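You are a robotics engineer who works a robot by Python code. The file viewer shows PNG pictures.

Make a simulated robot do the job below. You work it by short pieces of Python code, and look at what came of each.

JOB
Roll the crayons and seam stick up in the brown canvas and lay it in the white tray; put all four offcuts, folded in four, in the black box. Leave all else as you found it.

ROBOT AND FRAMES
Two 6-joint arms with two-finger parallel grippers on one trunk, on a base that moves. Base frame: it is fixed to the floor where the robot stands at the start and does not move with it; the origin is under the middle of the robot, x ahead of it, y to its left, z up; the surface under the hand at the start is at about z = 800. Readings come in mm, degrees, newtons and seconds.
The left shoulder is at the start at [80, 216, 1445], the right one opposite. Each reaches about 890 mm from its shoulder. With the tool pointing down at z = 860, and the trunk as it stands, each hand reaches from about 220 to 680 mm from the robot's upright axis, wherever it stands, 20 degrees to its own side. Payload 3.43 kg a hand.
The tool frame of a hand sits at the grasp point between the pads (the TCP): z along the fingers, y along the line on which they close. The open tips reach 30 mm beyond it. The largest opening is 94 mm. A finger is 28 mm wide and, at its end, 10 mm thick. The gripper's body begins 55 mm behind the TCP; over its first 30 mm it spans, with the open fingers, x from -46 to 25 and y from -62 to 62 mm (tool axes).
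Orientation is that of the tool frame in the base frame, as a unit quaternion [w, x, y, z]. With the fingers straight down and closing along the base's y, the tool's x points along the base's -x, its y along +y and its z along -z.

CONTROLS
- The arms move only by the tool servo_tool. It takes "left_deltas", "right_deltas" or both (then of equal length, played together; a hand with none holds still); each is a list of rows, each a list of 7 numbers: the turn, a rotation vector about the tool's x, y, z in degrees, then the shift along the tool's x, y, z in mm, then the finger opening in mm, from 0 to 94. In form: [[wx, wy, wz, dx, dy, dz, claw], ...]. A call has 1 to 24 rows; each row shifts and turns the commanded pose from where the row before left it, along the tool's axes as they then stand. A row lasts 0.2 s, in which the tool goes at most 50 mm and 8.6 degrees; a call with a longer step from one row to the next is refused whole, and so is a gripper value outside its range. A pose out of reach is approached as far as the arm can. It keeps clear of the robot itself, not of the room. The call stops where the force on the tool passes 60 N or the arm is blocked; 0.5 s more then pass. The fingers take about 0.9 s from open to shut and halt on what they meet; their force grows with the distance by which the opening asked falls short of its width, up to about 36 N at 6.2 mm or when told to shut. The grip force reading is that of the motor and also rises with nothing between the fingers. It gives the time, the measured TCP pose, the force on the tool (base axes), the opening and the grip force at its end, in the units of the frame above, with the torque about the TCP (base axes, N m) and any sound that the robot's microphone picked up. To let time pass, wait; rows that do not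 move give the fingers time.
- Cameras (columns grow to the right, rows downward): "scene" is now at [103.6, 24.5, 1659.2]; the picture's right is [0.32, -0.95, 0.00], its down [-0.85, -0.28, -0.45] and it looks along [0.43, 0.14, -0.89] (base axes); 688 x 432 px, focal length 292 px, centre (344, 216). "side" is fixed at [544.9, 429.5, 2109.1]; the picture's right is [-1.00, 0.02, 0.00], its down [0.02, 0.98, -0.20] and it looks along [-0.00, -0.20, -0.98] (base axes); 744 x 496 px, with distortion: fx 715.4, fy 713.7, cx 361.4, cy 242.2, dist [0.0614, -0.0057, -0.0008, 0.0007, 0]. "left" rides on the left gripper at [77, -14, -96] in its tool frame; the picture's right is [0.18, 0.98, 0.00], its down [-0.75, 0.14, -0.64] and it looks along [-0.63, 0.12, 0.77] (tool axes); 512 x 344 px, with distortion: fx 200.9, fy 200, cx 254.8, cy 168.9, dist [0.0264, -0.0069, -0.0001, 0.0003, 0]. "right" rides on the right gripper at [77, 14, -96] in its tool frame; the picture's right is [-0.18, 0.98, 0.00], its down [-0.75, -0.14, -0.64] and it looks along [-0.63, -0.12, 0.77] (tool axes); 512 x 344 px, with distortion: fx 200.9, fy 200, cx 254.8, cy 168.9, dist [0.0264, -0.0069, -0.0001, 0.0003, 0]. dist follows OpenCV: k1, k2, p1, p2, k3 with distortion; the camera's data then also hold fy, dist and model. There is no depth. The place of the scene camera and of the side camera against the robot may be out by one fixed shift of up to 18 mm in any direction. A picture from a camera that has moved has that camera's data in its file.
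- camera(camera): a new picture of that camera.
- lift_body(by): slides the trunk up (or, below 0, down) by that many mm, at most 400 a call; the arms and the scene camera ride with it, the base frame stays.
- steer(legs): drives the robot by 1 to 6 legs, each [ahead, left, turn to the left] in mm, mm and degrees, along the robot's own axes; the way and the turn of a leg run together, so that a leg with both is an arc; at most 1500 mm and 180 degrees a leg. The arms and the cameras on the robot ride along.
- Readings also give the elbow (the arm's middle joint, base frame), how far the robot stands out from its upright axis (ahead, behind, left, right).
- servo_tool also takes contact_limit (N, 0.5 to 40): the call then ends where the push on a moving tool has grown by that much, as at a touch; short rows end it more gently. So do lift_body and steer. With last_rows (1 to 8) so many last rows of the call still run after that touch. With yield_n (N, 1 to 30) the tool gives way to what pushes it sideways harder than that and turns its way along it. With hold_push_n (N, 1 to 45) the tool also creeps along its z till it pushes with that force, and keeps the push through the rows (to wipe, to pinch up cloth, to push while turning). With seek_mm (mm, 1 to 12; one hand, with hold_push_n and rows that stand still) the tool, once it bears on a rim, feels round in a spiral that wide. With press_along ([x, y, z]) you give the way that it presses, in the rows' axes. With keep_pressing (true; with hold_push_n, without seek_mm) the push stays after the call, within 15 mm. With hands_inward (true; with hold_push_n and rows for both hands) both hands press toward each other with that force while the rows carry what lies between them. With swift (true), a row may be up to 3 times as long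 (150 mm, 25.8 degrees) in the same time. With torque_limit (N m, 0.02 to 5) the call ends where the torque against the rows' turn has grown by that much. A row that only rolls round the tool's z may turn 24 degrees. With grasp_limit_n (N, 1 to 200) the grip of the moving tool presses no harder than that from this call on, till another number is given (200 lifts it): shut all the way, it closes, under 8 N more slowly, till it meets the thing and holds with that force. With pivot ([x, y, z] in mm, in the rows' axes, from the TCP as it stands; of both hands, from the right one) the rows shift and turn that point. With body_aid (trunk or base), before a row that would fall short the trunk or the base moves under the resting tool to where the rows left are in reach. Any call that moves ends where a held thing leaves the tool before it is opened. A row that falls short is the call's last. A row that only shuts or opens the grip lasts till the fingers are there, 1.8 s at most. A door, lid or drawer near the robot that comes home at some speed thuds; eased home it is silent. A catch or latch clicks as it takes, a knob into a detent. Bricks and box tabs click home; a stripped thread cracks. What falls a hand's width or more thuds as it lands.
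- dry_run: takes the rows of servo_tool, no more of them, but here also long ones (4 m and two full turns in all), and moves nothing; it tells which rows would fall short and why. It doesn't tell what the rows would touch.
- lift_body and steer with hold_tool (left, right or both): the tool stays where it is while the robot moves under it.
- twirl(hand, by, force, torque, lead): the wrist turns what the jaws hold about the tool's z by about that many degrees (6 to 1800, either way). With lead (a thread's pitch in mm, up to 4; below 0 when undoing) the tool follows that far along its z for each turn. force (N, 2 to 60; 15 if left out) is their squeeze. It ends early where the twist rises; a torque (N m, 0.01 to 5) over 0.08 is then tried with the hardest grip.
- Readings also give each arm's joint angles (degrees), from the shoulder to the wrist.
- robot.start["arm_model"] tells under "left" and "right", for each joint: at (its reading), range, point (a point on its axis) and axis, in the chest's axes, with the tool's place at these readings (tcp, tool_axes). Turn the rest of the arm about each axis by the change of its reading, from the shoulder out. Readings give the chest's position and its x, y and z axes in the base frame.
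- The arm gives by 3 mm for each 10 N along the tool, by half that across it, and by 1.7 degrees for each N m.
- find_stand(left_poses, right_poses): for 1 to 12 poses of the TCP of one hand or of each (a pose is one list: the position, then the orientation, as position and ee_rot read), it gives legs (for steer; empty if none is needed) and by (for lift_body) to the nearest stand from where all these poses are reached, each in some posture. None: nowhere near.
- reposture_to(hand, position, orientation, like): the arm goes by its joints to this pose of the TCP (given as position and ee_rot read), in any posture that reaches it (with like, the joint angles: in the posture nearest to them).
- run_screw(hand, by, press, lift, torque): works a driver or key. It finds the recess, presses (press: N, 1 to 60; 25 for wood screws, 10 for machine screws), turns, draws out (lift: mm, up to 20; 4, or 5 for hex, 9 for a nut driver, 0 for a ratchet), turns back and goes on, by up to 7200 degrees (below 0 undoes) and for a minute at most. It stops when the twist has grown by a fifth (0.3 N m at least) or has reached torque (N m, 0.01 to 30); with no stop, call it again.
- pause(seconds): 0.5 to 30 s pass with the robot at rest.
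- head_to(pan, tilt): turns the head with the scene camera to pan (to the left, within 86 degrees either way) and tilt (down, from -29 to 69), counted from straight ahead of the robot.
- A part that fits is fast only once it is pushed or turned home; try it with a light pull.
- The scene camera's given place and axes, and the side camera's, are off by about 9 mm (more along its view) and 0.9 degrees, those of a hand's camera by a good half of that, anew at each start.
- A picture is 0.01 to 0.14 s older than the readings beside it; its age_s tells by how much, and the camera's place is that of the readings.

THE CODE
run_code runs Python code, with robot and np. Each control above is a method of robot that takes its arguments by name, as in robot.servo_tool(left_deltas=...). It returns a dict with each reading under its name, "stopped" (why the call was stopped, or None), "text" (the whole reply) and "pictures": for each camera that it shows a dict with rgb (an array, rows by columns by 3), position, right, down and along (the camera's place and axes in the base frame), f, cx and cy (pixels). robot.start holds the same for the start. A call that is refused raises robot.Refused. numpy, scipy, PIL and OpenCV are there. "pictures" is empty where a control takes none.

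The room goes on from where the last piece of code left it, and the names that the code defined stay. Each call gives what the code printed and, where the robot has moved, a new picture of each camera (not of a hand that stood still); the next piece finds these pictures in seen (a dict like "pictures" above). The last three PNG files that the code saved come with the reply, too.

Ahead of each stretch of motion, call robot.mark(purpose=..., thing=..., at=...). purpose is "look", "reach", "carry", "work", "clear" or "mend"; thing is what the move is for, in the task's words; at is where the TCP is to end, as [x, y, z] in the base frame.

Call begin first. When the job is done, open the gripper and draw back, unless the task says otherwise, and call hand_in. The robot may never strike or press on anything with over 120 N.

Request:
begin()

```text
The code runs in /workdir/runs/start0.
clock: 0.0
left_position: [460.3, 424.3, 982.5]
left_ee_rot: [0.0, 0.0, 1.0, 0.0]
left_contact_force: [0.0, 0.0, 0.0]
left_torque: [0.0, 0.0, 0.0]
left_opening: 94.0
left_grip_force: 0.0
left_joint angles: [28.8, 14.3, 0.0, 97.9, 0.0, -112.1, -28.7]
left_elbow: [190.0, 276.0, 1102.0]
right_position: [546.1, -36.5, 1031.3]
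right_ee_rot: [0.0, 0.0, 1.0, 0.0]
right_contact_force: [0.0, 0.0, 0.0]
right_torque: [0.0, 0.0, 0.0]
right_opening: 94.0
right_grip_force: 0.0
right_joint angles: [-21.0, 26.6, 0.0, 88.2, 0.0, -114.8, 21.0]
right_elbow: [262.0, -146.0, 1137.0]
trunk travel left (down, up): [-776.0, 64.0]
robot x, y, heading: [1.0, 0.4, -0.1]
stands out: [600.0, 330.0, 490.0, 310.0]
chest position: [0.3, 0.1, 1444.3]
chest axes: [[1.0, 0.0, -0.0002], [0.0, 1.0, -0.0001], [0.0002, 0.0001, 1.0]]
head pan, tilt: [18.4, 62.9]
at 0 s; pictures: scene, right, left, side
```

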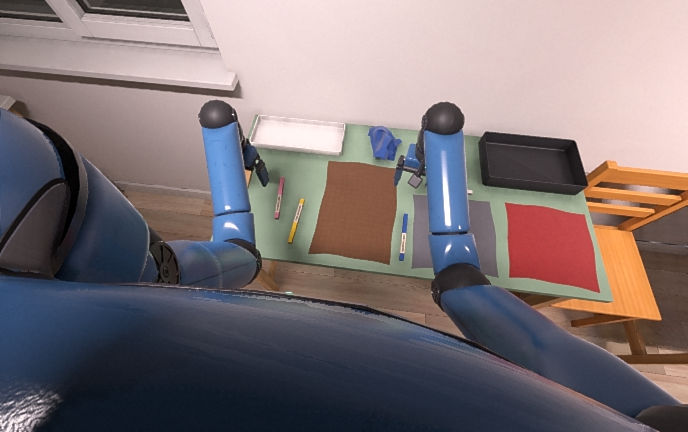

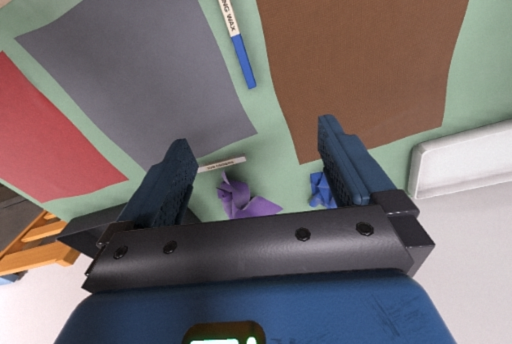

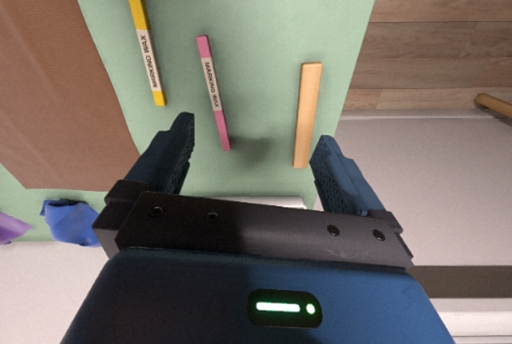

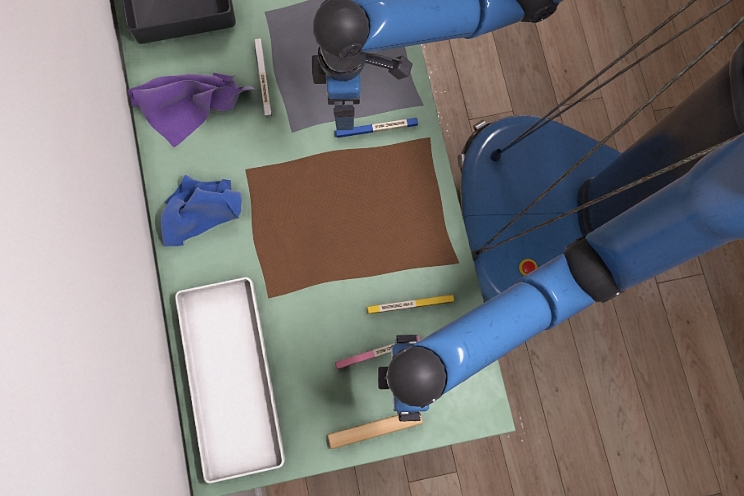

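```python
import cv2, numpy as np
from PIL import Image
print(robot.start.keys())
P=robot.start['pictures']
for k,v in P.items():
    print(k,{a:b for a,b in v.items() if a!='rgb'})
def save(name,rgb,scale=2,crop=None):
    im=Image.fromarray(np.asarray(rgb).astype(np.uint8))
    if crop: im=im.crop(crop)
    im=im.resize((int(im.width*scale),int(im.height*scale)),Image.LANCZOS)
    im.save(name)
save('scene.png',P['scene']['rgb'],3.5,(220,90,650,320))
save('side.png',P['side']['rgb'],2.2,(100,0,560,496))
save('right.png',P['right']['rgb'],2.5)
print(robot.start['arm_model'])
print(robot.start['text'])
```

```text
dict_keys(['stopped', 'text', 'clock', 'left_position', 'left_ee_rot', 'left_contact_force', 'left_torque', 'left_opening', 'left_grip_force', 'left_joint angles', 'left_elbow', 'right_position', 'right_ee_rot', 'right_contact_force', 'right_torque', 'right_opening', 'right_grip_force', 'right_joint angles', 'right_elbow', 'trunk travel left (down, up)', 'robot x, y, heading', 'stands out', 'chest position', 'chest axes', 'head pan, tilt', 'pictures', 'arm_model'])
scene {'position': array([ 103.6,   24.5, 1659.2]), 'right': array([ 0.3153, -0.949 ,  0.    ]), 'down': array([-0.8452, -0.2808, -0.4548]), 'along': array([ 0.4316,  0.1434, -0.8906]), 'f': 291.8, 'cx': 344.0, 'cy': 216.0, 'age_s': 0.037}
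right {'position': array([ 468.9,  -22.3, 1126.6]), 'right': array([ 0.1854,  0.9827, -0.0018]), 'down': array([ 0.7535, -0.1409,  0.6421]), 'along': array([ 0.6307, -0.1205, -0.7665]), 'f': 200.9, 'cx': 254.8, 'cy': 168.9, 'fy': 200.0, 'dist': array([ 0.0264, -0.0069, -0.0001,  0.0003,  0.    ]), 'model': 'radial', 'age_s': 0.028}
left {'position': array([ 383.4,  410.5, 1078.9]), 'right': array([-0.1829,  0.9832, -0.0016]), 'down': array([0.7531, 0.1411, 0.6425]), 'along': array([ 0.6319,  0.1163, -0.7663]), 'f': 200.9, 'cx': 254.8, 'cy': 168.9, 'fy': 200.0, 'dist': array([ 0.0264, -0.0069, -0.0001,  0.0003,  0.    ]), 'model': 'radial', 'age_s': 0.034}
side {'position': array([ 544.9,  429.5, 2109.1]), 'right': array([-0.9997,  0.0247,  0.    ]), 'down': array([ 0.0242,  0.9799, -0.1981]), 'along': array([-0.0049, -0.198 , -0.9802]), 'f': 715.4, 'cx': 361.4, 'cy': 242.2, 'fy': 713.7, 'dist': array([ 0.0614, -0.0057, -0.0008,  0.0007,  0.    ]), 'model': 'radial', 'age_s': 0.085}
{'left': {'at': [28.77, 14.29, 0.0, 97.87, 0.02, -112.1, -28.75], 'range': [[-107.0, 107.0], [-66.0, 124.0], [0.0, 0.0], [2.0, 147.0], [-164.0, 164.0], [-115.0, 115.0], [-172.0, 172.0]], 'point': [[79.6, 215.5, 102.1], [79.7, 215.5, 0.2], [103.2, 228.4, -105.1], [189.6, 275.8, -341.8], [284.3, 327.9, -337.8], [459.6, 424.1, -256.3], [459.7, 424.1, -326.3]], 'axis': [[-0.0002, -0.0001, 1.0], [0.4813, -0.8766, 0.0], [0.0, 0.0, 0.0], [0.4813, -0.8766, 0.0], [-0.8118, -0.4458, -0.3773], [0.4812, -0.8766, 0.0003], [-0.0011, -0.0002, 1.0]], 'slides': [False, False, False, False, False, False, False], 'tcp': [459.8, 424.2, -461.3], 'tool_axes': [[-1.0, -0.0003, -0.0011], [-0.0003, 1.0, 0.0002], [0.0011, 0.0002, -1.0]]}, 'right': {'at': [-21.03, 26.59, 0.0, 88.22, -0.01, -114.82, 21.0], 'range': [[-107.0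, 107.0], [-66.0, 124.0], [0.0, 0.0], [2.0, 147.0], [-164.0, 164.0], [-115.0, 115.0], [-172.0, 172.0]], 'point': [[79.6, -215.8, 102.1], [79.7, -215.7, 0.2], [125.1, -198.3, -97.0], [262.0, -145.6, -307.3], [362.6, -107.0, -298.2], [545.6, -36.6, -207.6], [545.6, -36.6, -277.6]], 'axis': [[0.0002, 0.0001, -1.0], [0.3588, -0.9334, 0.0], [0.0, 0.0, 0.0], [0.3588, -0.9334, 0.0], [0.8472, 0.3257, 0.4197], [0.3588, -0.9334, 0.0001], [0.0, -0.0001, -1.0]], 'slides': [False, False, False, False, False, False, False], 'tcp': [545.6, -36.7, -412.6], 'tool_axes': [[-1.0, -0.0005, 0.0], [-0.0005, 1.0, -0.0001], [0.0, -0.0001, -1.0]]}}
clock: 0.0
left_position: [460.3, 424.3, 982.5]
left_ee_rot: [0.0, 0.0, 1.0, 0.0]
left_contact_force: [0.0, 0.0, 0.0]
left_torque: [0.0, 0.0, 0.0]
left_opening: 94.0
left_grip_force: 0.0
left_joint angles: [28.8, 14.3, 0.0, 97.9, 0.0, -112.1, -28.7]
left_elbow: [190.0, 276.0, 1102.0]
right_position: [546.1, -36.5, 1031.3]
right_ee_rot: [0.0, 0.0, 1.0, 0.0]
right_contact_force: [0.0, 0.0, 0.0]
right_torque: [0.0, 0.0, 0.0]
right_opening: 94.0
right_grip_force: 0.0
right_joint angles: [-21.0, 26.6, 0.0, 88.2, 0.0, -114.8, 21.0]
right_elbow: [262.0, -146.0, 1137.0]
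trunk travel left (down, up): [-776.0, 64.0]
robot x, y, heading: [1.0, 0.4, -0.1]
stands out: [600.0, 330.0, 490.0, 310.0]
chest position: [0.3, 0.1, 1444.3]
chest axes: [[1.0, 0.0, -0.0002], [0.0, 1.0, -0.0001], [0.0002, 0.0001, 1.0]]
head pan, tilt: [18.4, 62.9]
at 0 s; pictures: scene.png, side.png, right.png
```

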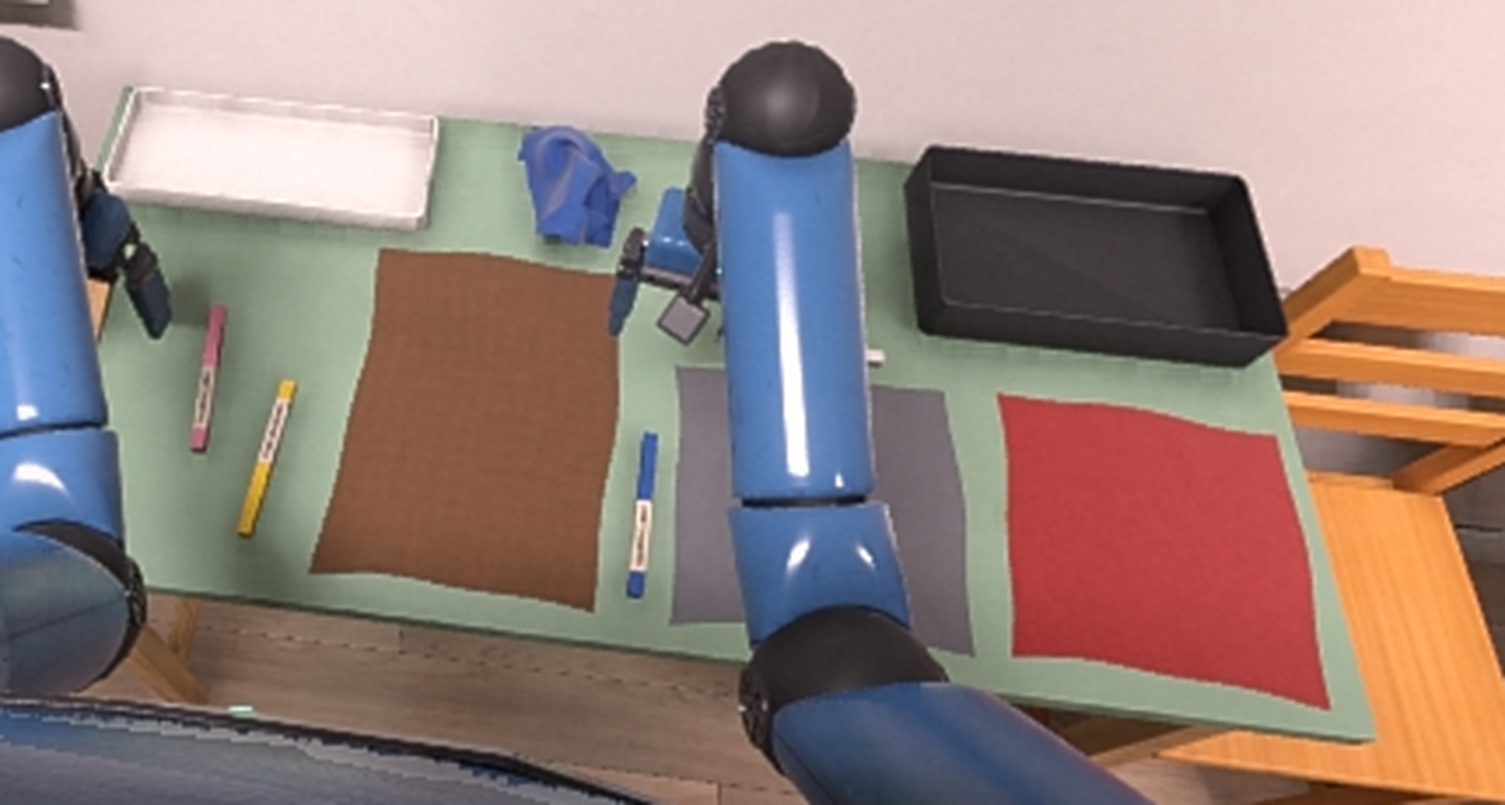

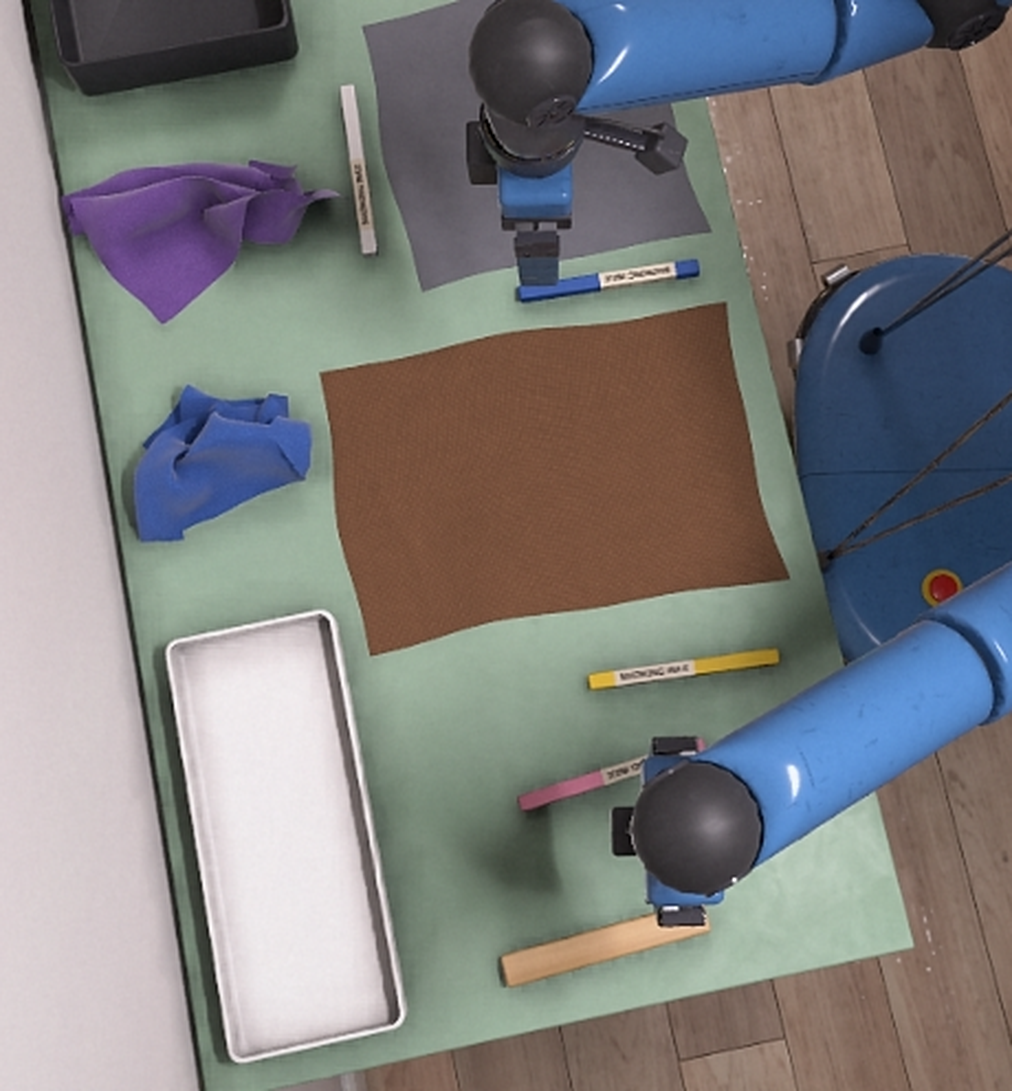

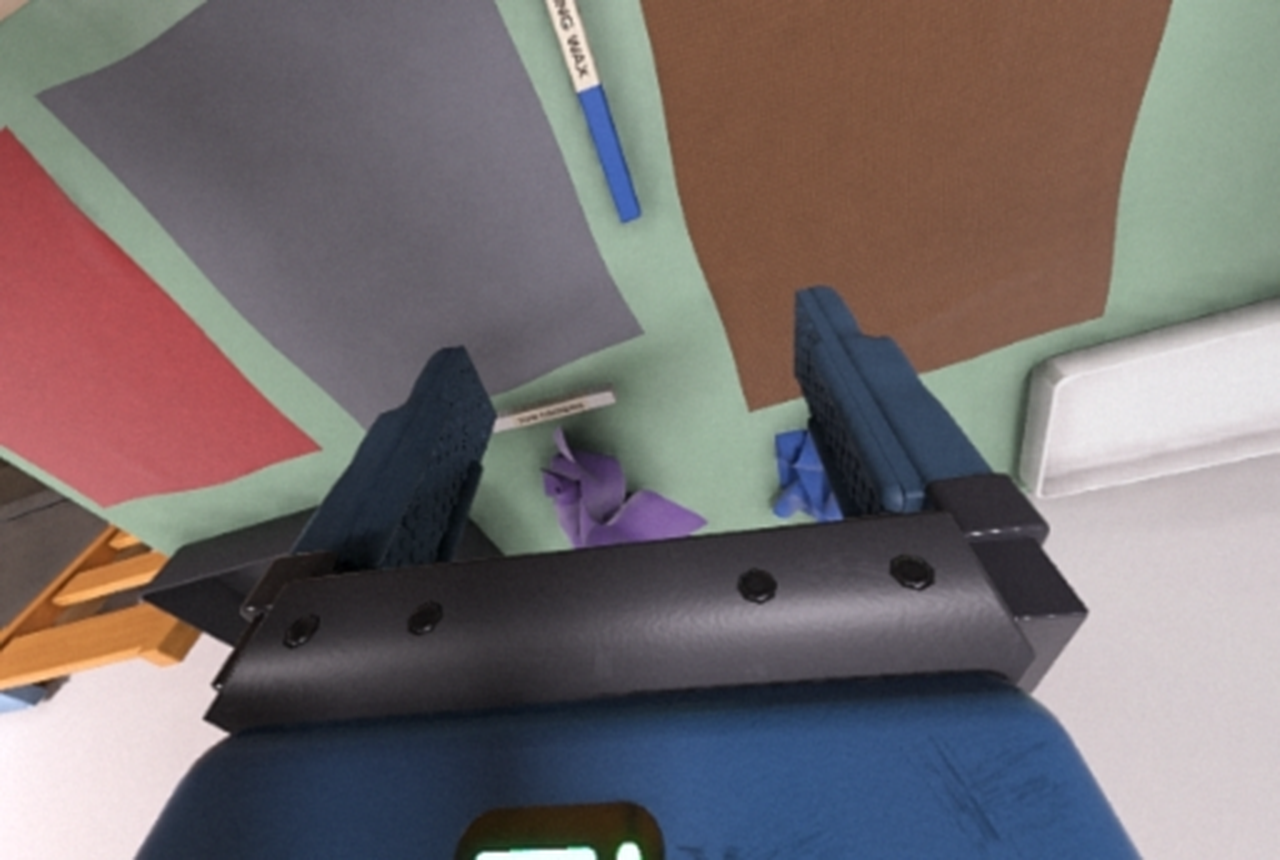

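```python
from scipy.spatial.transform import Rotation as Rot
def Kd(c):
    K=np.array([[c['f'],0,c['cx']],[0,c.get('fy',c['f']),c['cy']],[0,0,1.]])
    return K,np.array(c.get('dist',np.zeros(5)),float)
def Rc(c):
    R=np.array([c['right'],c['down'],c['along']],float)
    u,s,vt=np.linalg.svd(R); return u@vt
def proj(c,X):
    X=np.atleast_2d(np.array(X,float)); K,d=Kd(c)
    Y=(X-c['position'])@Rc(c).T
    x=Y[:,0]/Y[:,2]; y=Y[:,1]/Y[:,2]; r2=x*x+y*y
    k=1+d[0]*r2+d[1]*r2**2+d[4]*r2**3
    xd=x*k+2*d[2]*x*y+d[3]*(r2+2*x*x); yd=y*k+d[2]*(r2+2*y*y)+2*d[3]*x*y
    uv=np.stack([K[0,0]*xd+K[0,2],K[1,1]*yd+K[1,2]],1)
    uv[(Y[:,2]<=1)|(r2>3.5)]=-1e4
    return uv
def ray(c,uv):
    K,d=Kd(c)
    p=cv2.undistortPointsIter(np.array(uv,float).reshape(-1,1,2),K,d,None,None,(3,50,1e-9)).reshape(-1,2)
    D=np.c_[p,np.ones(len(p))]@Rc(c)
    return D/np.linalg.norm(D,axis=1,keepdims=True)
def unproj(c,uv,z=800):
    D=ray(c,uv); t=(z-c['position'][2])/D[:,2]
    return np.array(c['position'])+D*t[:,None]
def tri(obs):
    A=np.zeros((3,3));b=np.zeros(3)
    for c,uv in obs:
        d=ray(c,uv)[0];M=np.eye(3)-np.outer(d,d);A+=M;b+=M@c['position']
    X=np.linalg.solve(A,b)
    return X,[np.round(proj(c,X)[0]-uv,1) for c,uv in obs]
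def ortho(c,xr=(250,950),yr=(-750,650),z=800,s=1.0,grid=50,name=None):
    # picture up = +x, picture left=+y
    H=int((xr[1]-xr[0])*s);W=int((yr[1]-yr[0])*s)
    xs=xr[1]-(np.arange(H)+.5)/s; ys=yr[1]-(np.arange(W)+.5)/s
    XX,YY=np.meshgrid(xs,ys,indexing='ij')
    uv=proj(c,np.c_[XX.ravel(),YY.ravel(),np.full(XX.size,z)]).astype(np.float32)
    im=cv2.remap(np.ascontiguousarray(c['rgb']).astype(np.uint8),uv[:,0].reshape(H,W),uv[:,1].reshape(H,W),cv2.INTER_CUBIC)
    if grid:
        ov=im.copy()
        for x in range(int(np.ceil(xr[0]/grid)*grid),int(xr[1]),grid):
            r=int((xr[1]-x)*s); cv2.line(ov,(0,r),(W,r),(255,255,0),1)
        for y in range(int(np.ceil(yr[0]/grid)*grid),int(yr[1]),grid):
            r=int((yr[1]-y)*s); cv2.line(ov,(r,0),(r,H),(255,255,0),1)
        im=cv2.addWeighted(ov,.3,im,.7,0)
        for x in range(int(np.ceil(xr[0]/grid)*grid),int(xr[1]),grid):
            r=int((xr[1]-x)*s); cv2.putText(im,str(x),(2,r-2),0,.42,(0,255,255),1,cv2.LINE_AA)
        for y in range(int(np.ceil(yr[0]/grid)*grid),int(yr[1]),grid):
            r=int((yr[1]-y)*s); cv2.putText(im,str(y),(r+1,12),0,.42,(0,255,255),1,cv2.LINE_AA)
    if name: Image.fromarray(im).save(name)
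    return im
ortho(P['scene'],name='o_scene.png',s=1.1)
ortho(P['side'],yr=(-350,650),name='o_side.png',s=1.4)
a=ortho(P['left'],yr=(-350,650),s=1.4);b=ortho(P['right'],yr=(-350,650),s=1.4)
a[:,630:]=b[:,630:]
Image.fromarray(a).save('o_hands.png')
```

```text
at 0 s; pictures: o_scene.png, o_side.png, o_hands.png
```

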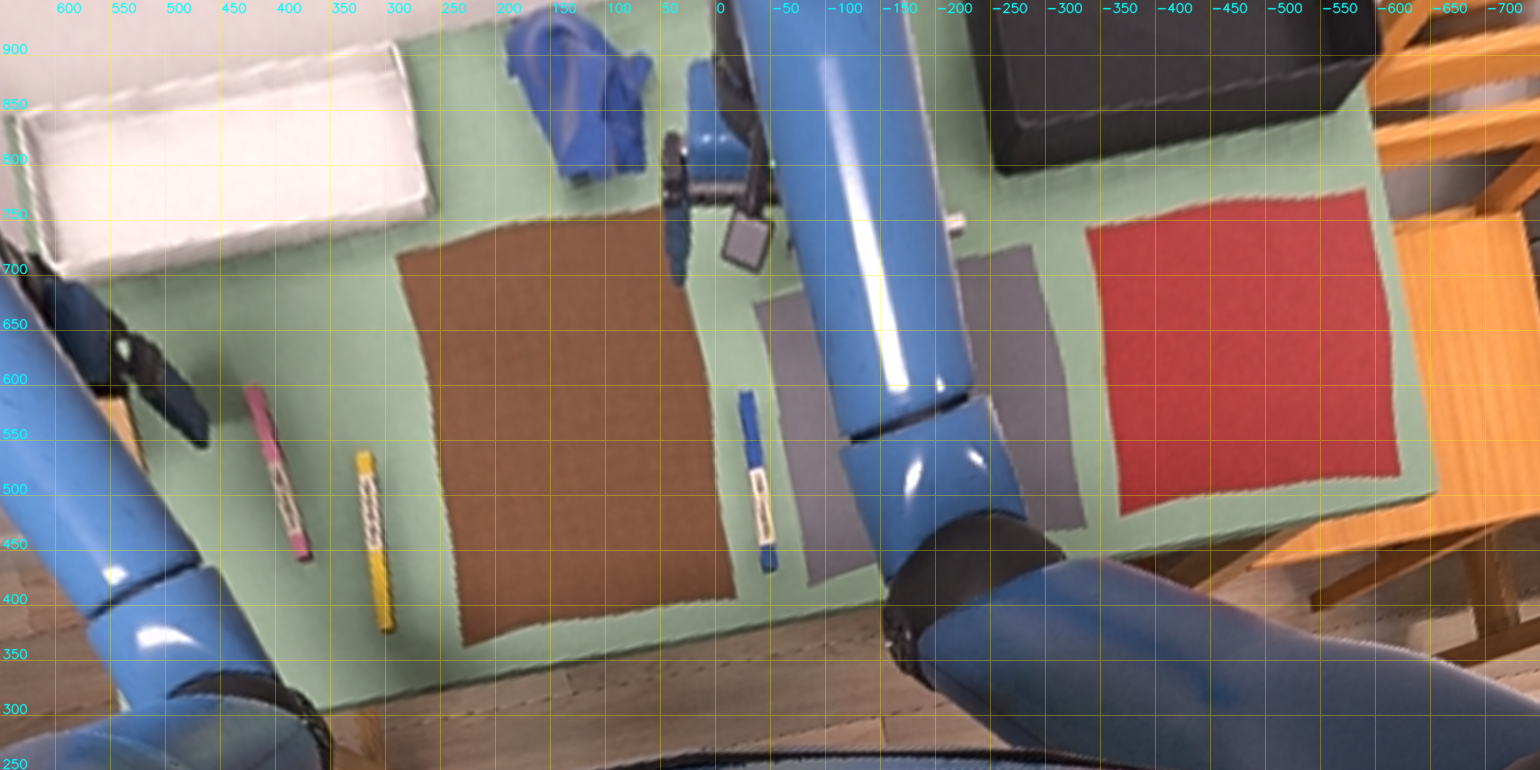

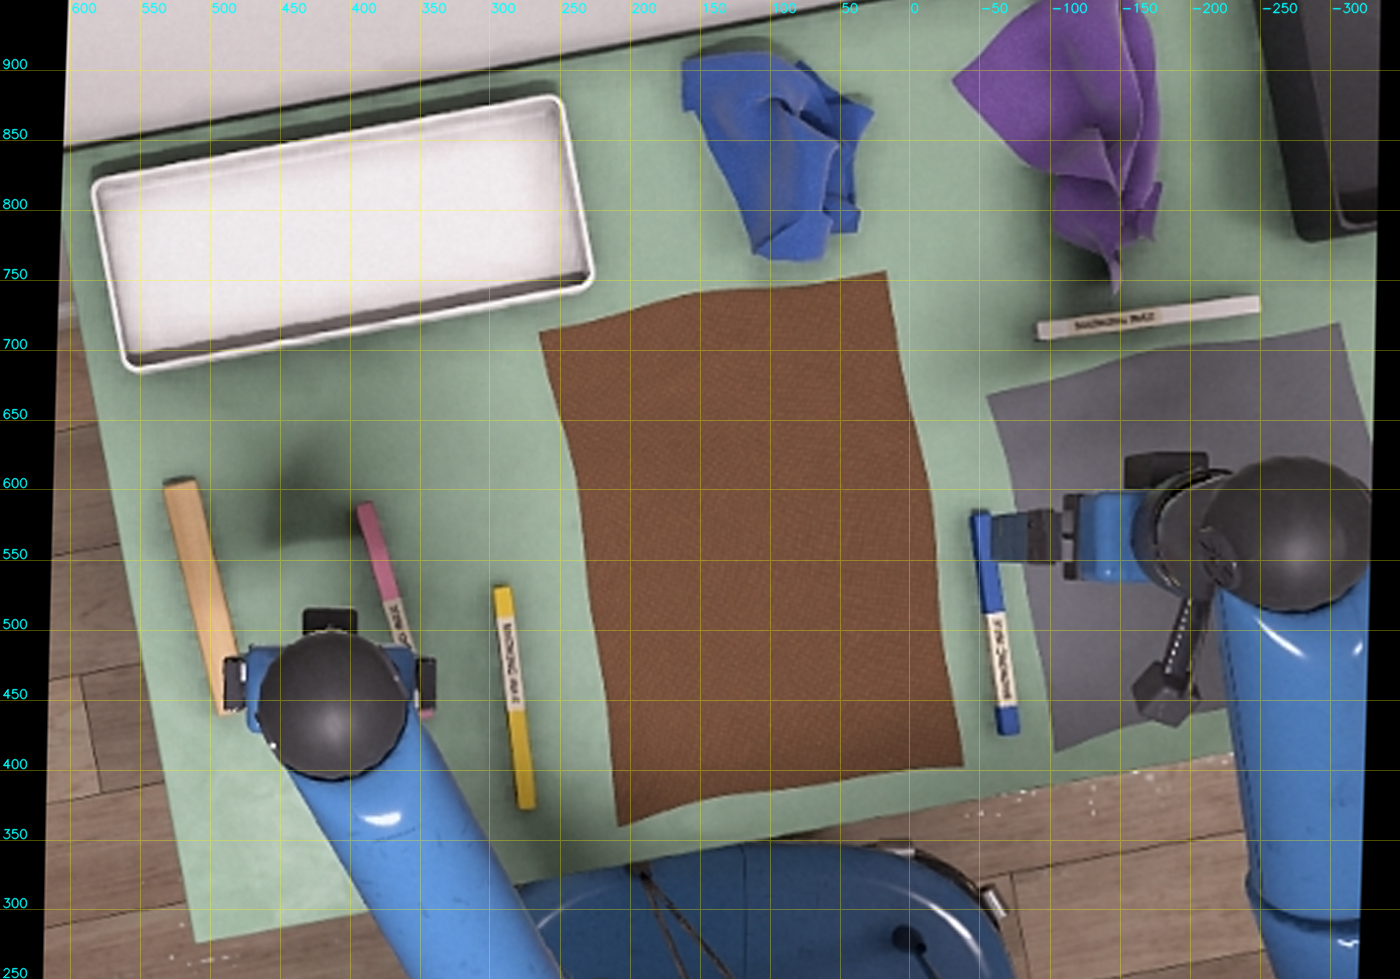

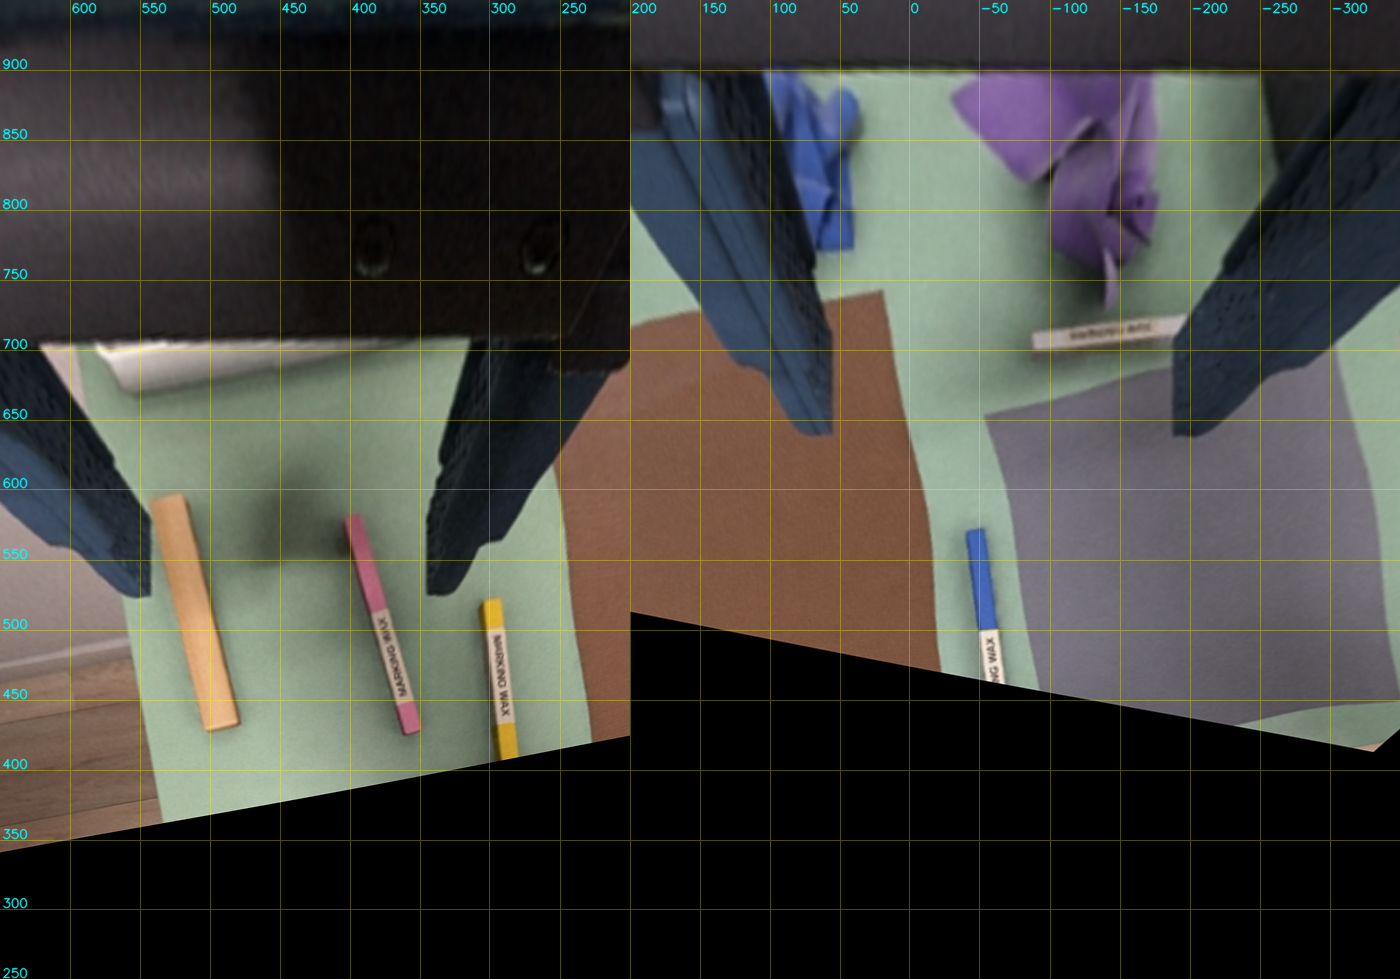

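```python
save('a.png',P['side']['rgb'],3.5,(420,0,744,330))
save('b.png',P['scene']['rgb'],2.2)
save('c.png',P['left']['rgb'],2.5)
for z in (0,150,300): print(z,unproj(P['side'],[(460,200),(497,155),(478,250),(580,200),(520,116)],z).round())
print([m for m in dir(robot) if not m.startswith('_')])
```

```text
0 [[ 232. -120.    0.]
 [ 111. -260.    0.]
 [ 186.   36.    0.]
 [-130. -111.    0.]
 [  33. -384.    0.]]
150 [[ 254.  -81.  150.]
 [ 142. -211.  150.]
 [ 211.   64.  150.]
 [ -82.  -72.  150.]
 [  69. -327.  150.]]
300 [[ 276.  -42.  300.]
 [ 173. -162.  300.]
 [ 237.   92.  300.]
 [ -34.  -34.  300.]
 [ 106. -269.  300.]]
['Refused', 'start']
at 0 s; pictures: a.png, b.png, c.png
```

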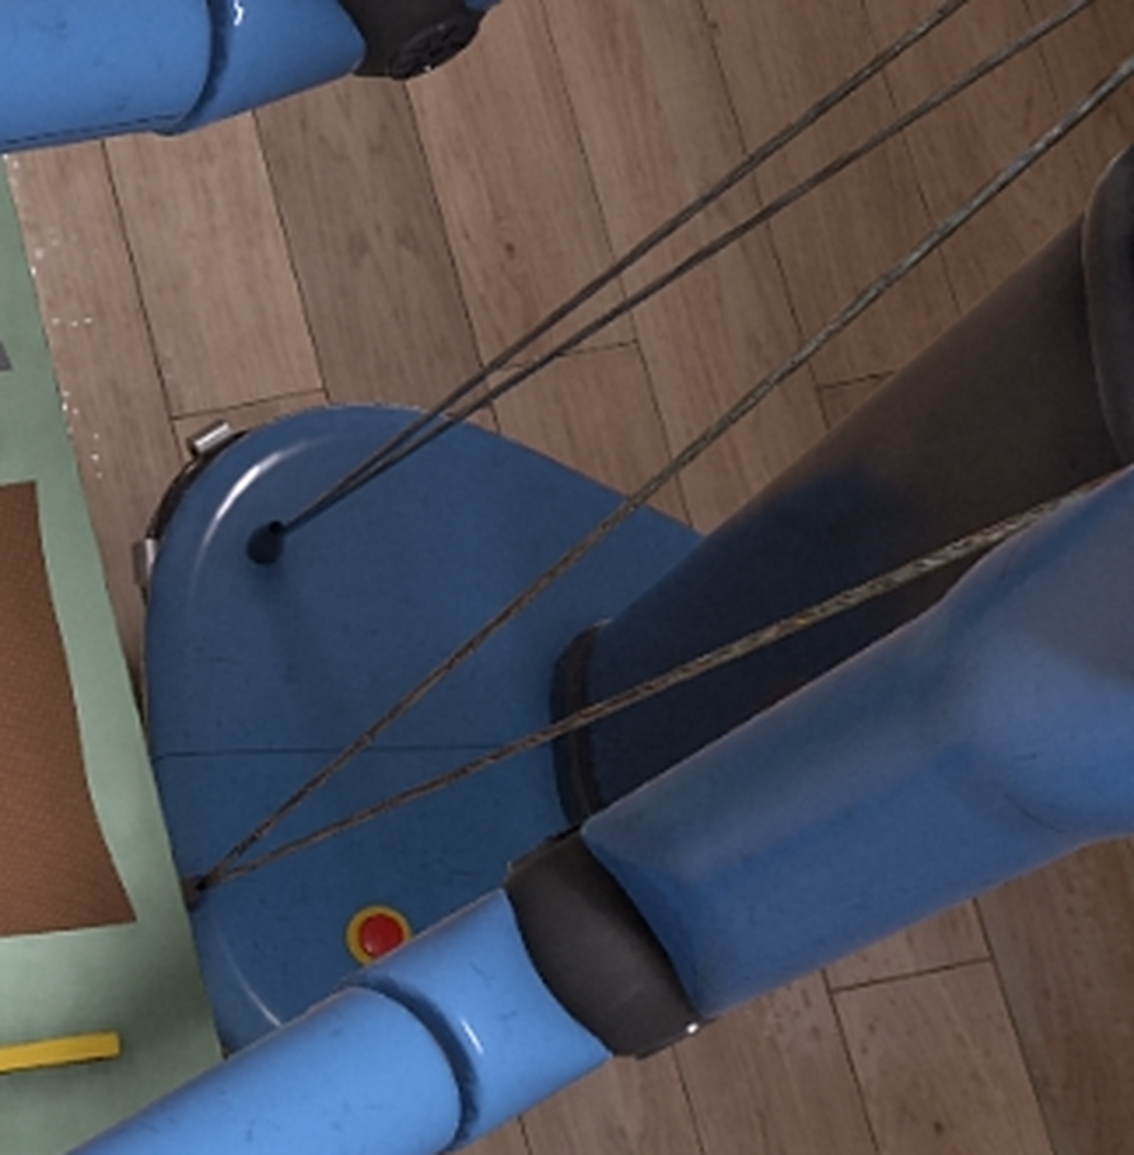

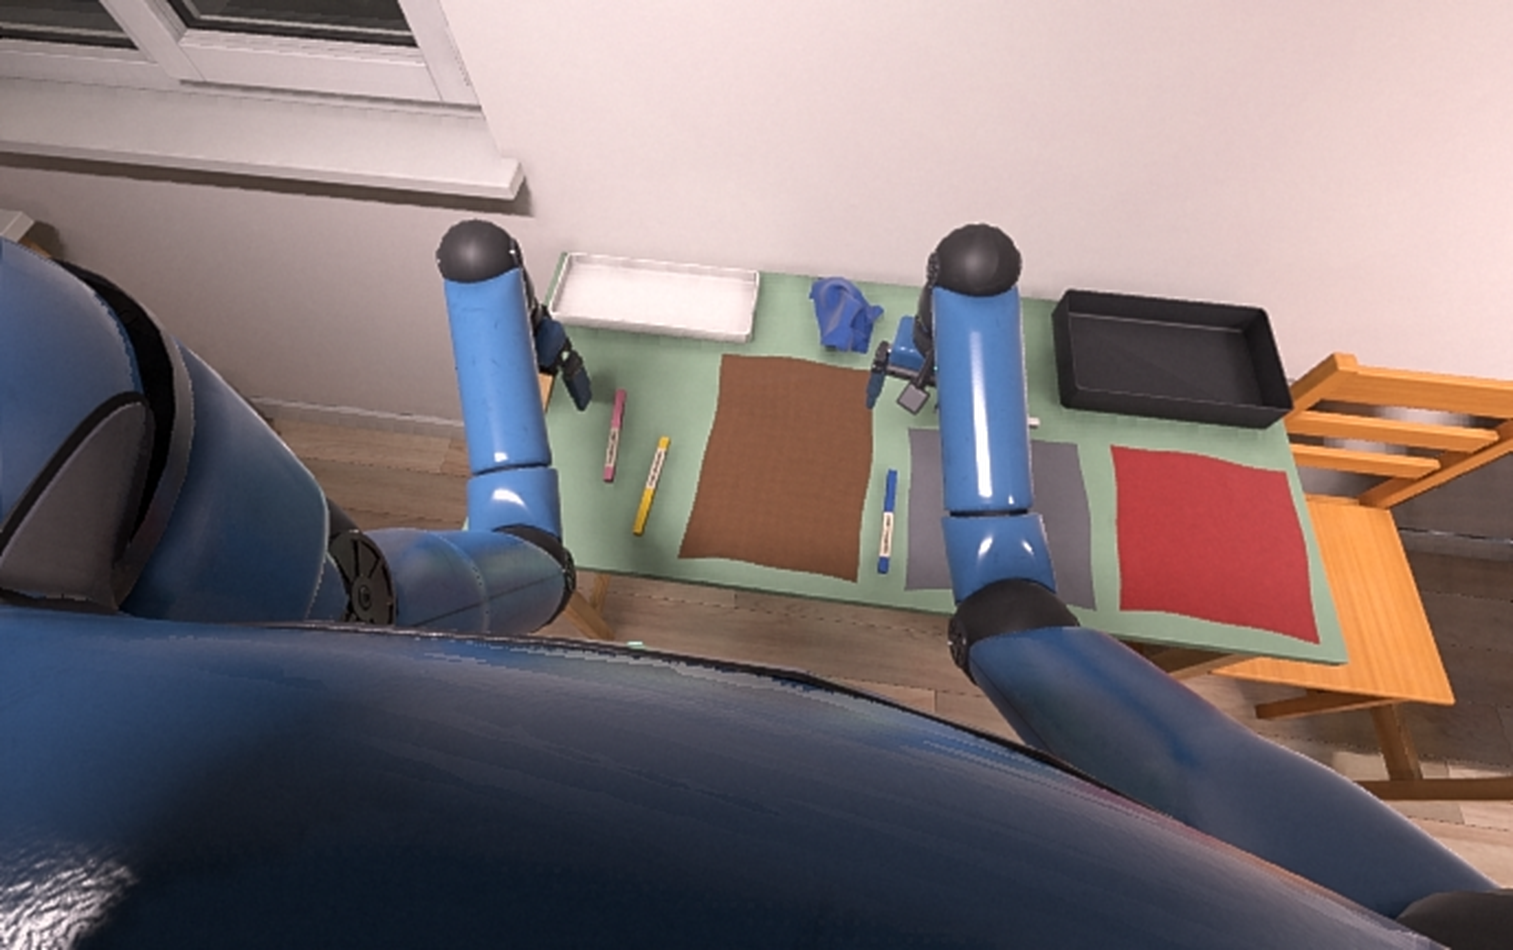

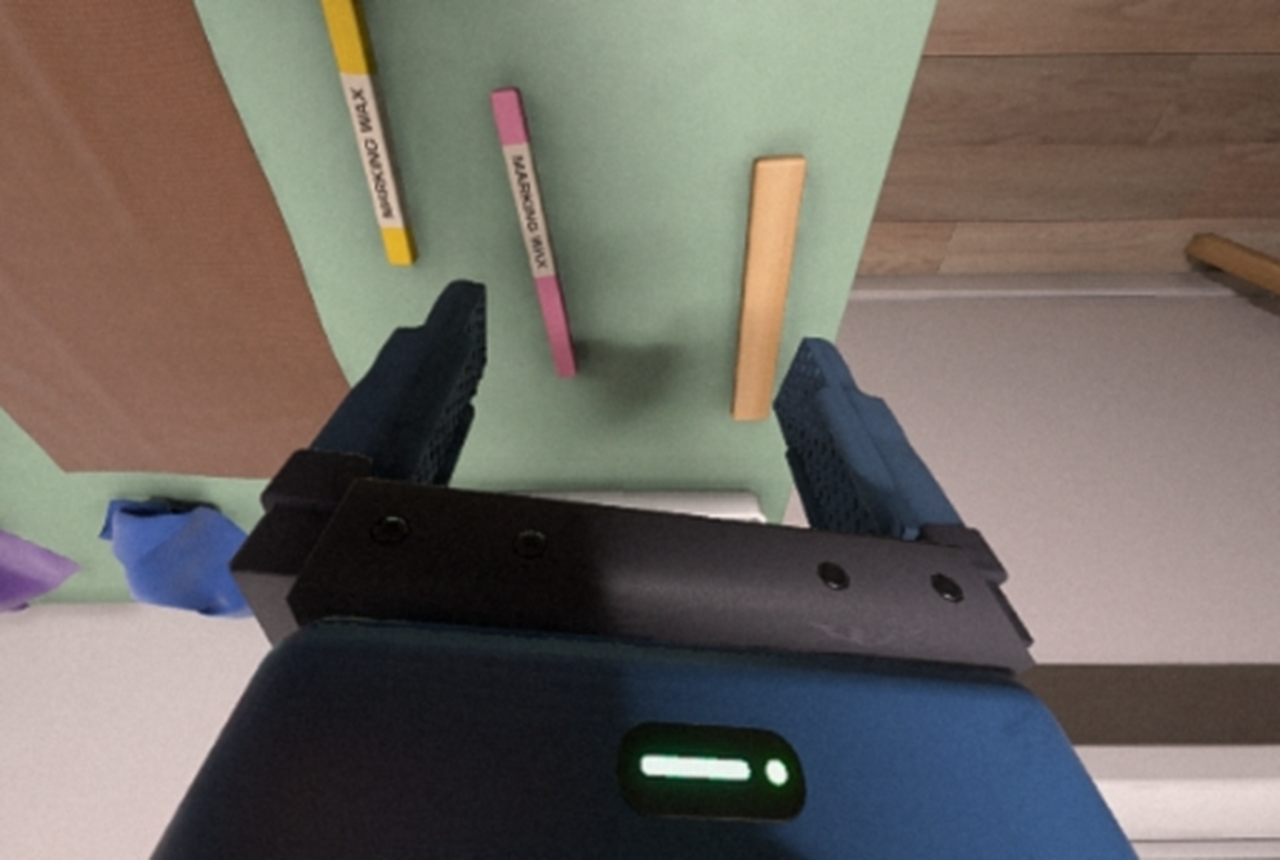

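```python
from scipy.optimize import least_squares
from scipy.spatial.transform import Slerp
AM=robot.start['arm_model']
S=dict(robot.start)   # last readings
def q2R(q): return Rot.from_quat([q[1],q[2],q[3],q[0]]).as_matrix()
def R2q(R):
    q=Rot.from_matrix(R).as_quat(); return [float(q[3]),float(q[0]),float(q[1]),float(q[2])]
def rv(axis,deg): 
    a=np.array(axis,float); return Rot.from_rotvec(a/np.linalg.norm(a)*np.radians(deg)).as_matrix()
def Rz(d): return rv([0,0,1],d)
DOWN=np.diag([-1.,1,-1])
JI=[0,1,3,4,5,6]
def fk(h,q,full=False):
    m=AM[h];R=np.eye(3);t=np.zeros(3);pts=[]
    for i in range(7):
        p=np.array(m['point'][i]); pts.append(R@p+t)
        if i==2: continue
        Ri=rv(m['axis'][i],q[i]-m['at'][i])
        t=t+R@(p-Ri@p);R=R@Ri
    P_=R@np.array(m['tcp'])+t; Rt=R@np.array(m['tool_axes']).T
    return (P_,Rt,pts) if full else (P_,Rt)
def chest(base=None):
    if base is None: return np.array(S['chest position']),np.array(S['chest axes']).T
    return np.array([base[0],base[1],base[3]],float),Rz(base[2])
def ik(h,p,R,q0=None,base=None,bounded=True):
    c,Rch=chest(base); pl=Rch.T@(np.array(p)-c); Rl=Rch.T@R
    q0=np.array(S[h+'_joint angles'] if q0 is None else q0,float)
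    rg=np.array(AM[h]['range'])[JI]
    def f(x):
        q=np.zeros(7);q[JI]=x;a,b=fk(h,q)
        return np.r_[a-pl,200*Rot.from_matrix(b@Rl.T).as_rotvec()]
    x0=np.clip(q0[JI],rg[:,0]+.01,rg[:,1]-.01)
    r=least_squares(f,x0,bounds=(rg[:,0],rg[:,1]) if bounded else (-np.inf,np.inf),xtol=1e-6,ftol=1e-6)
    q=np.zeros(7);q[JI]=r.x
    return q,float(np.linalg.norm(r.fun))
np.set_printoptions(precision=1,suppress=True,linewidth=160)
TH=9.0
U=Rz(TH)@[1,0,0];V=Rz(TH)@[0,1,0];Z=np.array([0,0,1.])
def ori(yaw,lean=0,side=0):
    # yaw: turn of DOWN about z; lean>0: hand leans toward the robot (fingers point along +U); side>0: fingers point along +V
    return rv(U,side)@rv(V,-lean)@Rz(yaw)@DOWN
tests={'left':[('stick',(513,512,832),ori(13)),('pink',(505,377,832),ori(15)),('yellow',(445,293,832),ori(6)),
 ('place',(620,126,832),ori(TH-90)),('place hi',(620,126,920),ori(TH-90)),('edge',(712,205,830),ori(TH-90)),('edge hi',(680,205,900),ori(TH-90)),
 ('l-30',(600,180,840),ori(TH-90,-30)),('l-30hi',(640,180,900),ori(TH-90,-30)),('l+65',(600,180,840),ori(TH-90,65)),('tray',(770,412,835),ori(TH-90)),('trayhi',(770,412,910),ori(TH-90))],
 'right':[('blue',(495,-55,832),ori(-TH+16)),('white',(712,-165,832),ori(TH+90)),('place',(620,126,832),ori(TH+90)),('place hi',(620,126,920),ori(TH+90)),('edge',(735,80,830),ori(TH+90)),('edge hi',(700,80,900),ori(TH+90)),
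 ('r-30',(615,70,840),ori(TH+90,-30)),('r-30hi',(655,70,900),ori(TH+90,-30)),('r+65',(615,70,840),ori(TH+90,65))]}
for base in [(150,50,9,1444),(150,50,9,1380),(180,55,9,1400)]:
    print(base)
    for h in tests:
        for n,p,R in tests[h]:
            q,e=ik(h,p,R,base=base); print('  ',h,n,q[JI],round(e,1))
```

```text
(150, 50, 9, 1444)
   left stick [ 27.7   7.   80.3  -0.  -87.3 -23.7] 0.0
   left pink [  9.1  -4.3  93.2   0.  -88.9  -3.2] 0.0
   left yellow [ -5.  -16.2 104.    0.  -87.9   2. ] 0.0
   left place [-28.4  16.5  67.4   0.  -83.9 -61.6] 0.0
   left place hi [ -28.4   15.3   85.     0.  -100.3  -61.6] 0.0
   left edge [-16.8  32.8  41.    0.  -73.7 -73.3] 0.0
   left edge hi [-17.3  22.1  71.4   0.  -93.5 -72.7] 0.0
   left l-30 [-17.9  32.3  38.3   9.  -99.3 -72.9] 0.0
   left l-30hi [ -17.3   37.1   41.3    8.9 -107.1  -72.3] 0.0
   left l+65 [-38.3  -9.9  77.7 -77.7 -35.1   3.5] 0.0
   left tray [  4.4  49.   12.5   0.  -57.1 -94.4] 24.8
   left trayhi [  4.4  47.1  29.5   0.  -76.6 -94.4] 0.0
   right blue [-13.4 -16.  103.9  -0.  -87.9  15.4] 0.0
   right white [  10.8   16.4   67.7   -0.   -84.  -100.8] 0.0
   right place [-28.7  16.8  67.   -0.  -83.8 -61.3] 0.0
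   right place hi [ -28.7   15.6   84.7   -0.  -100.2  -61.3] 0.0
   right edge [-17.   34.   38.8  -0.  -72.8 -73. ] 0.0
   right edge hi [-18.8  22.9  70.1  -0.  -93.1 -71.2] 0.0
   right r-30 [-18.5  32.1  38.8   9.3 -99.4 -72.3] 0.0
   right r-30hi [ -16.6   35.8   43.7    8.6 -108.3  -72.8] 0.0
   right r+65 [-39.6  -9.7  77.5 -77.5 -36.3   3.9] 0.0
(150, 50, 9, 1380)
   left stick [ 27.7   6.4  92.6  -0.  -98.9 -23.7] 0.0
   left pink [   9.1   -4.7  105.1    0.  -100.4   -3.2] 0.0
   left yellow [ -5.  -16.7 116.    0.  -99.3   2. ] 0.0
   left place [-28.4  15.2  80.9   0.  -96.1 -61.6] 0.0
   left place hi [ -28.4   16.9   94.3    0.  -111.3  -61.6] 0.0
   left edge [-16.7  28.4  60.3   0.  -88.7 -73.3] 0.0
   left edge hi [ -17.3   22.6   82.1    0.  -104.8  -72.7] 0.0
   left l-30 [ -17.9   27.    59.4    9.8 -114.9  -70.2] 0.0
   left l-30hi [ -17.3   38.4   47.8    9.8 -115.   -70.8] 22.4
   left l+65 [-38.3 -14.   93.8 -62.8 -39.2 -15.1] 0.0
   left tray [  4.4  50.1  21.4   0.  -71.5 -94.4] 0.0
   left trayhi [  4.4  42.5  50.    0.  -92.5 -94.4] 0.0
   right blue [-13.4 -16.6 115.9  -0.  -99.3  15.4] 0.0
   right white [  10.8   15.1   81.1   -0.   -96.1 -100.8] 0.0
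   right place [-28.7  15.4  80.5  -0.  -96.  -61.3] 0.0
   right place hi [ -28.7   17.2   94.    -0.  -111.2  -61.3] 0.0
   right edge [-17.   29.3  58.9  -0.  -88.2 -73. ] 0.0
   right edge hi [ -18.8   23.3   81.    -0.  -104.4  -71.2] 0.0
   right r-30 [ -18.5   26.9   59.6   10.1 -114.9  -69.5] 0.0
   right r-30hi [ -16.6   37.9   48.2    9.5 -115.   -71.5] 26.0
   right r+65 [-39.6 -13.8  93.6 -63.2 -40.3 -14.3] 0.0
(180, 55, 9, 1400)
   left stick [ 29.8   2.   94.2  -0.  -96.2 -25.8] 0.0
   left pink [ 10.   -9.5 106.2   0.  -96.7  -4. ] 0.0
   left yellow [ -5.7 -21.6 116.    0.  -94.4   2.7] 0.0
   left place [-30.3  10.9  83.2   0.  -94.1 -59.7] 0.0
   left place hi [ -30.3   12.1   97.4    0.  -109.5  -59.7] 0.0
   left edge [-17.8  23.1  65.1   0.  -88.3 -72.2] 0.0
   left edge hi [ -18.4   17.4   86.3    0.  -103.7  -71.6] 0.0
   left l-30 [ -19.    21.9   63.9   10.3 -114.1  -69.1] 0.0
   left l-30hi [ -18.3   30.5   57.9   10.6 -115.   -69.3] 25.2
   left l+65 [-43.1 -16.4  91.9 -68.5 -41.7  -6.2] 0.0
   left tray [  4.6  39.3  38.6   0.  -77.8 -94.6] 0.0
   left trayhi [  4.6  35.6  58.8   0.  -94.5 -94.6] 0.0
   right blue [-15.1 -21.4 115.8  -0.  -94.5  17.1] 0.0
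   right white [  11.7   10.2   84.2   -0.   -94.3 -101.7] 0.0
   right place [-30.7  11.1  82.9  -0.  -94.  -59.3] 0.0
   right place hi [ -30.7   12.3   97.1   -0.  -109.5  -59.3] 0.0
   right edge [-18.   23.9  64.   -0.  -87.9 -72. ] 0.0
   right edge hi [ -20.    18.2   85.2   -0.  -103.4  -70. ] 0.0
   right r-30 [ -19.7   21.8   64.1   10.6 -114.   -68.4] 0.0
   right r-30hi [ -17.5   29.4   59.3   10.3 -115.   -70. ] 28.4
   right r+65 [-44.3 -16.2  91.7 -68.7 -42.8  -5.6] 0.0
at 0 s; pictures: none, as the robot has not moved
```

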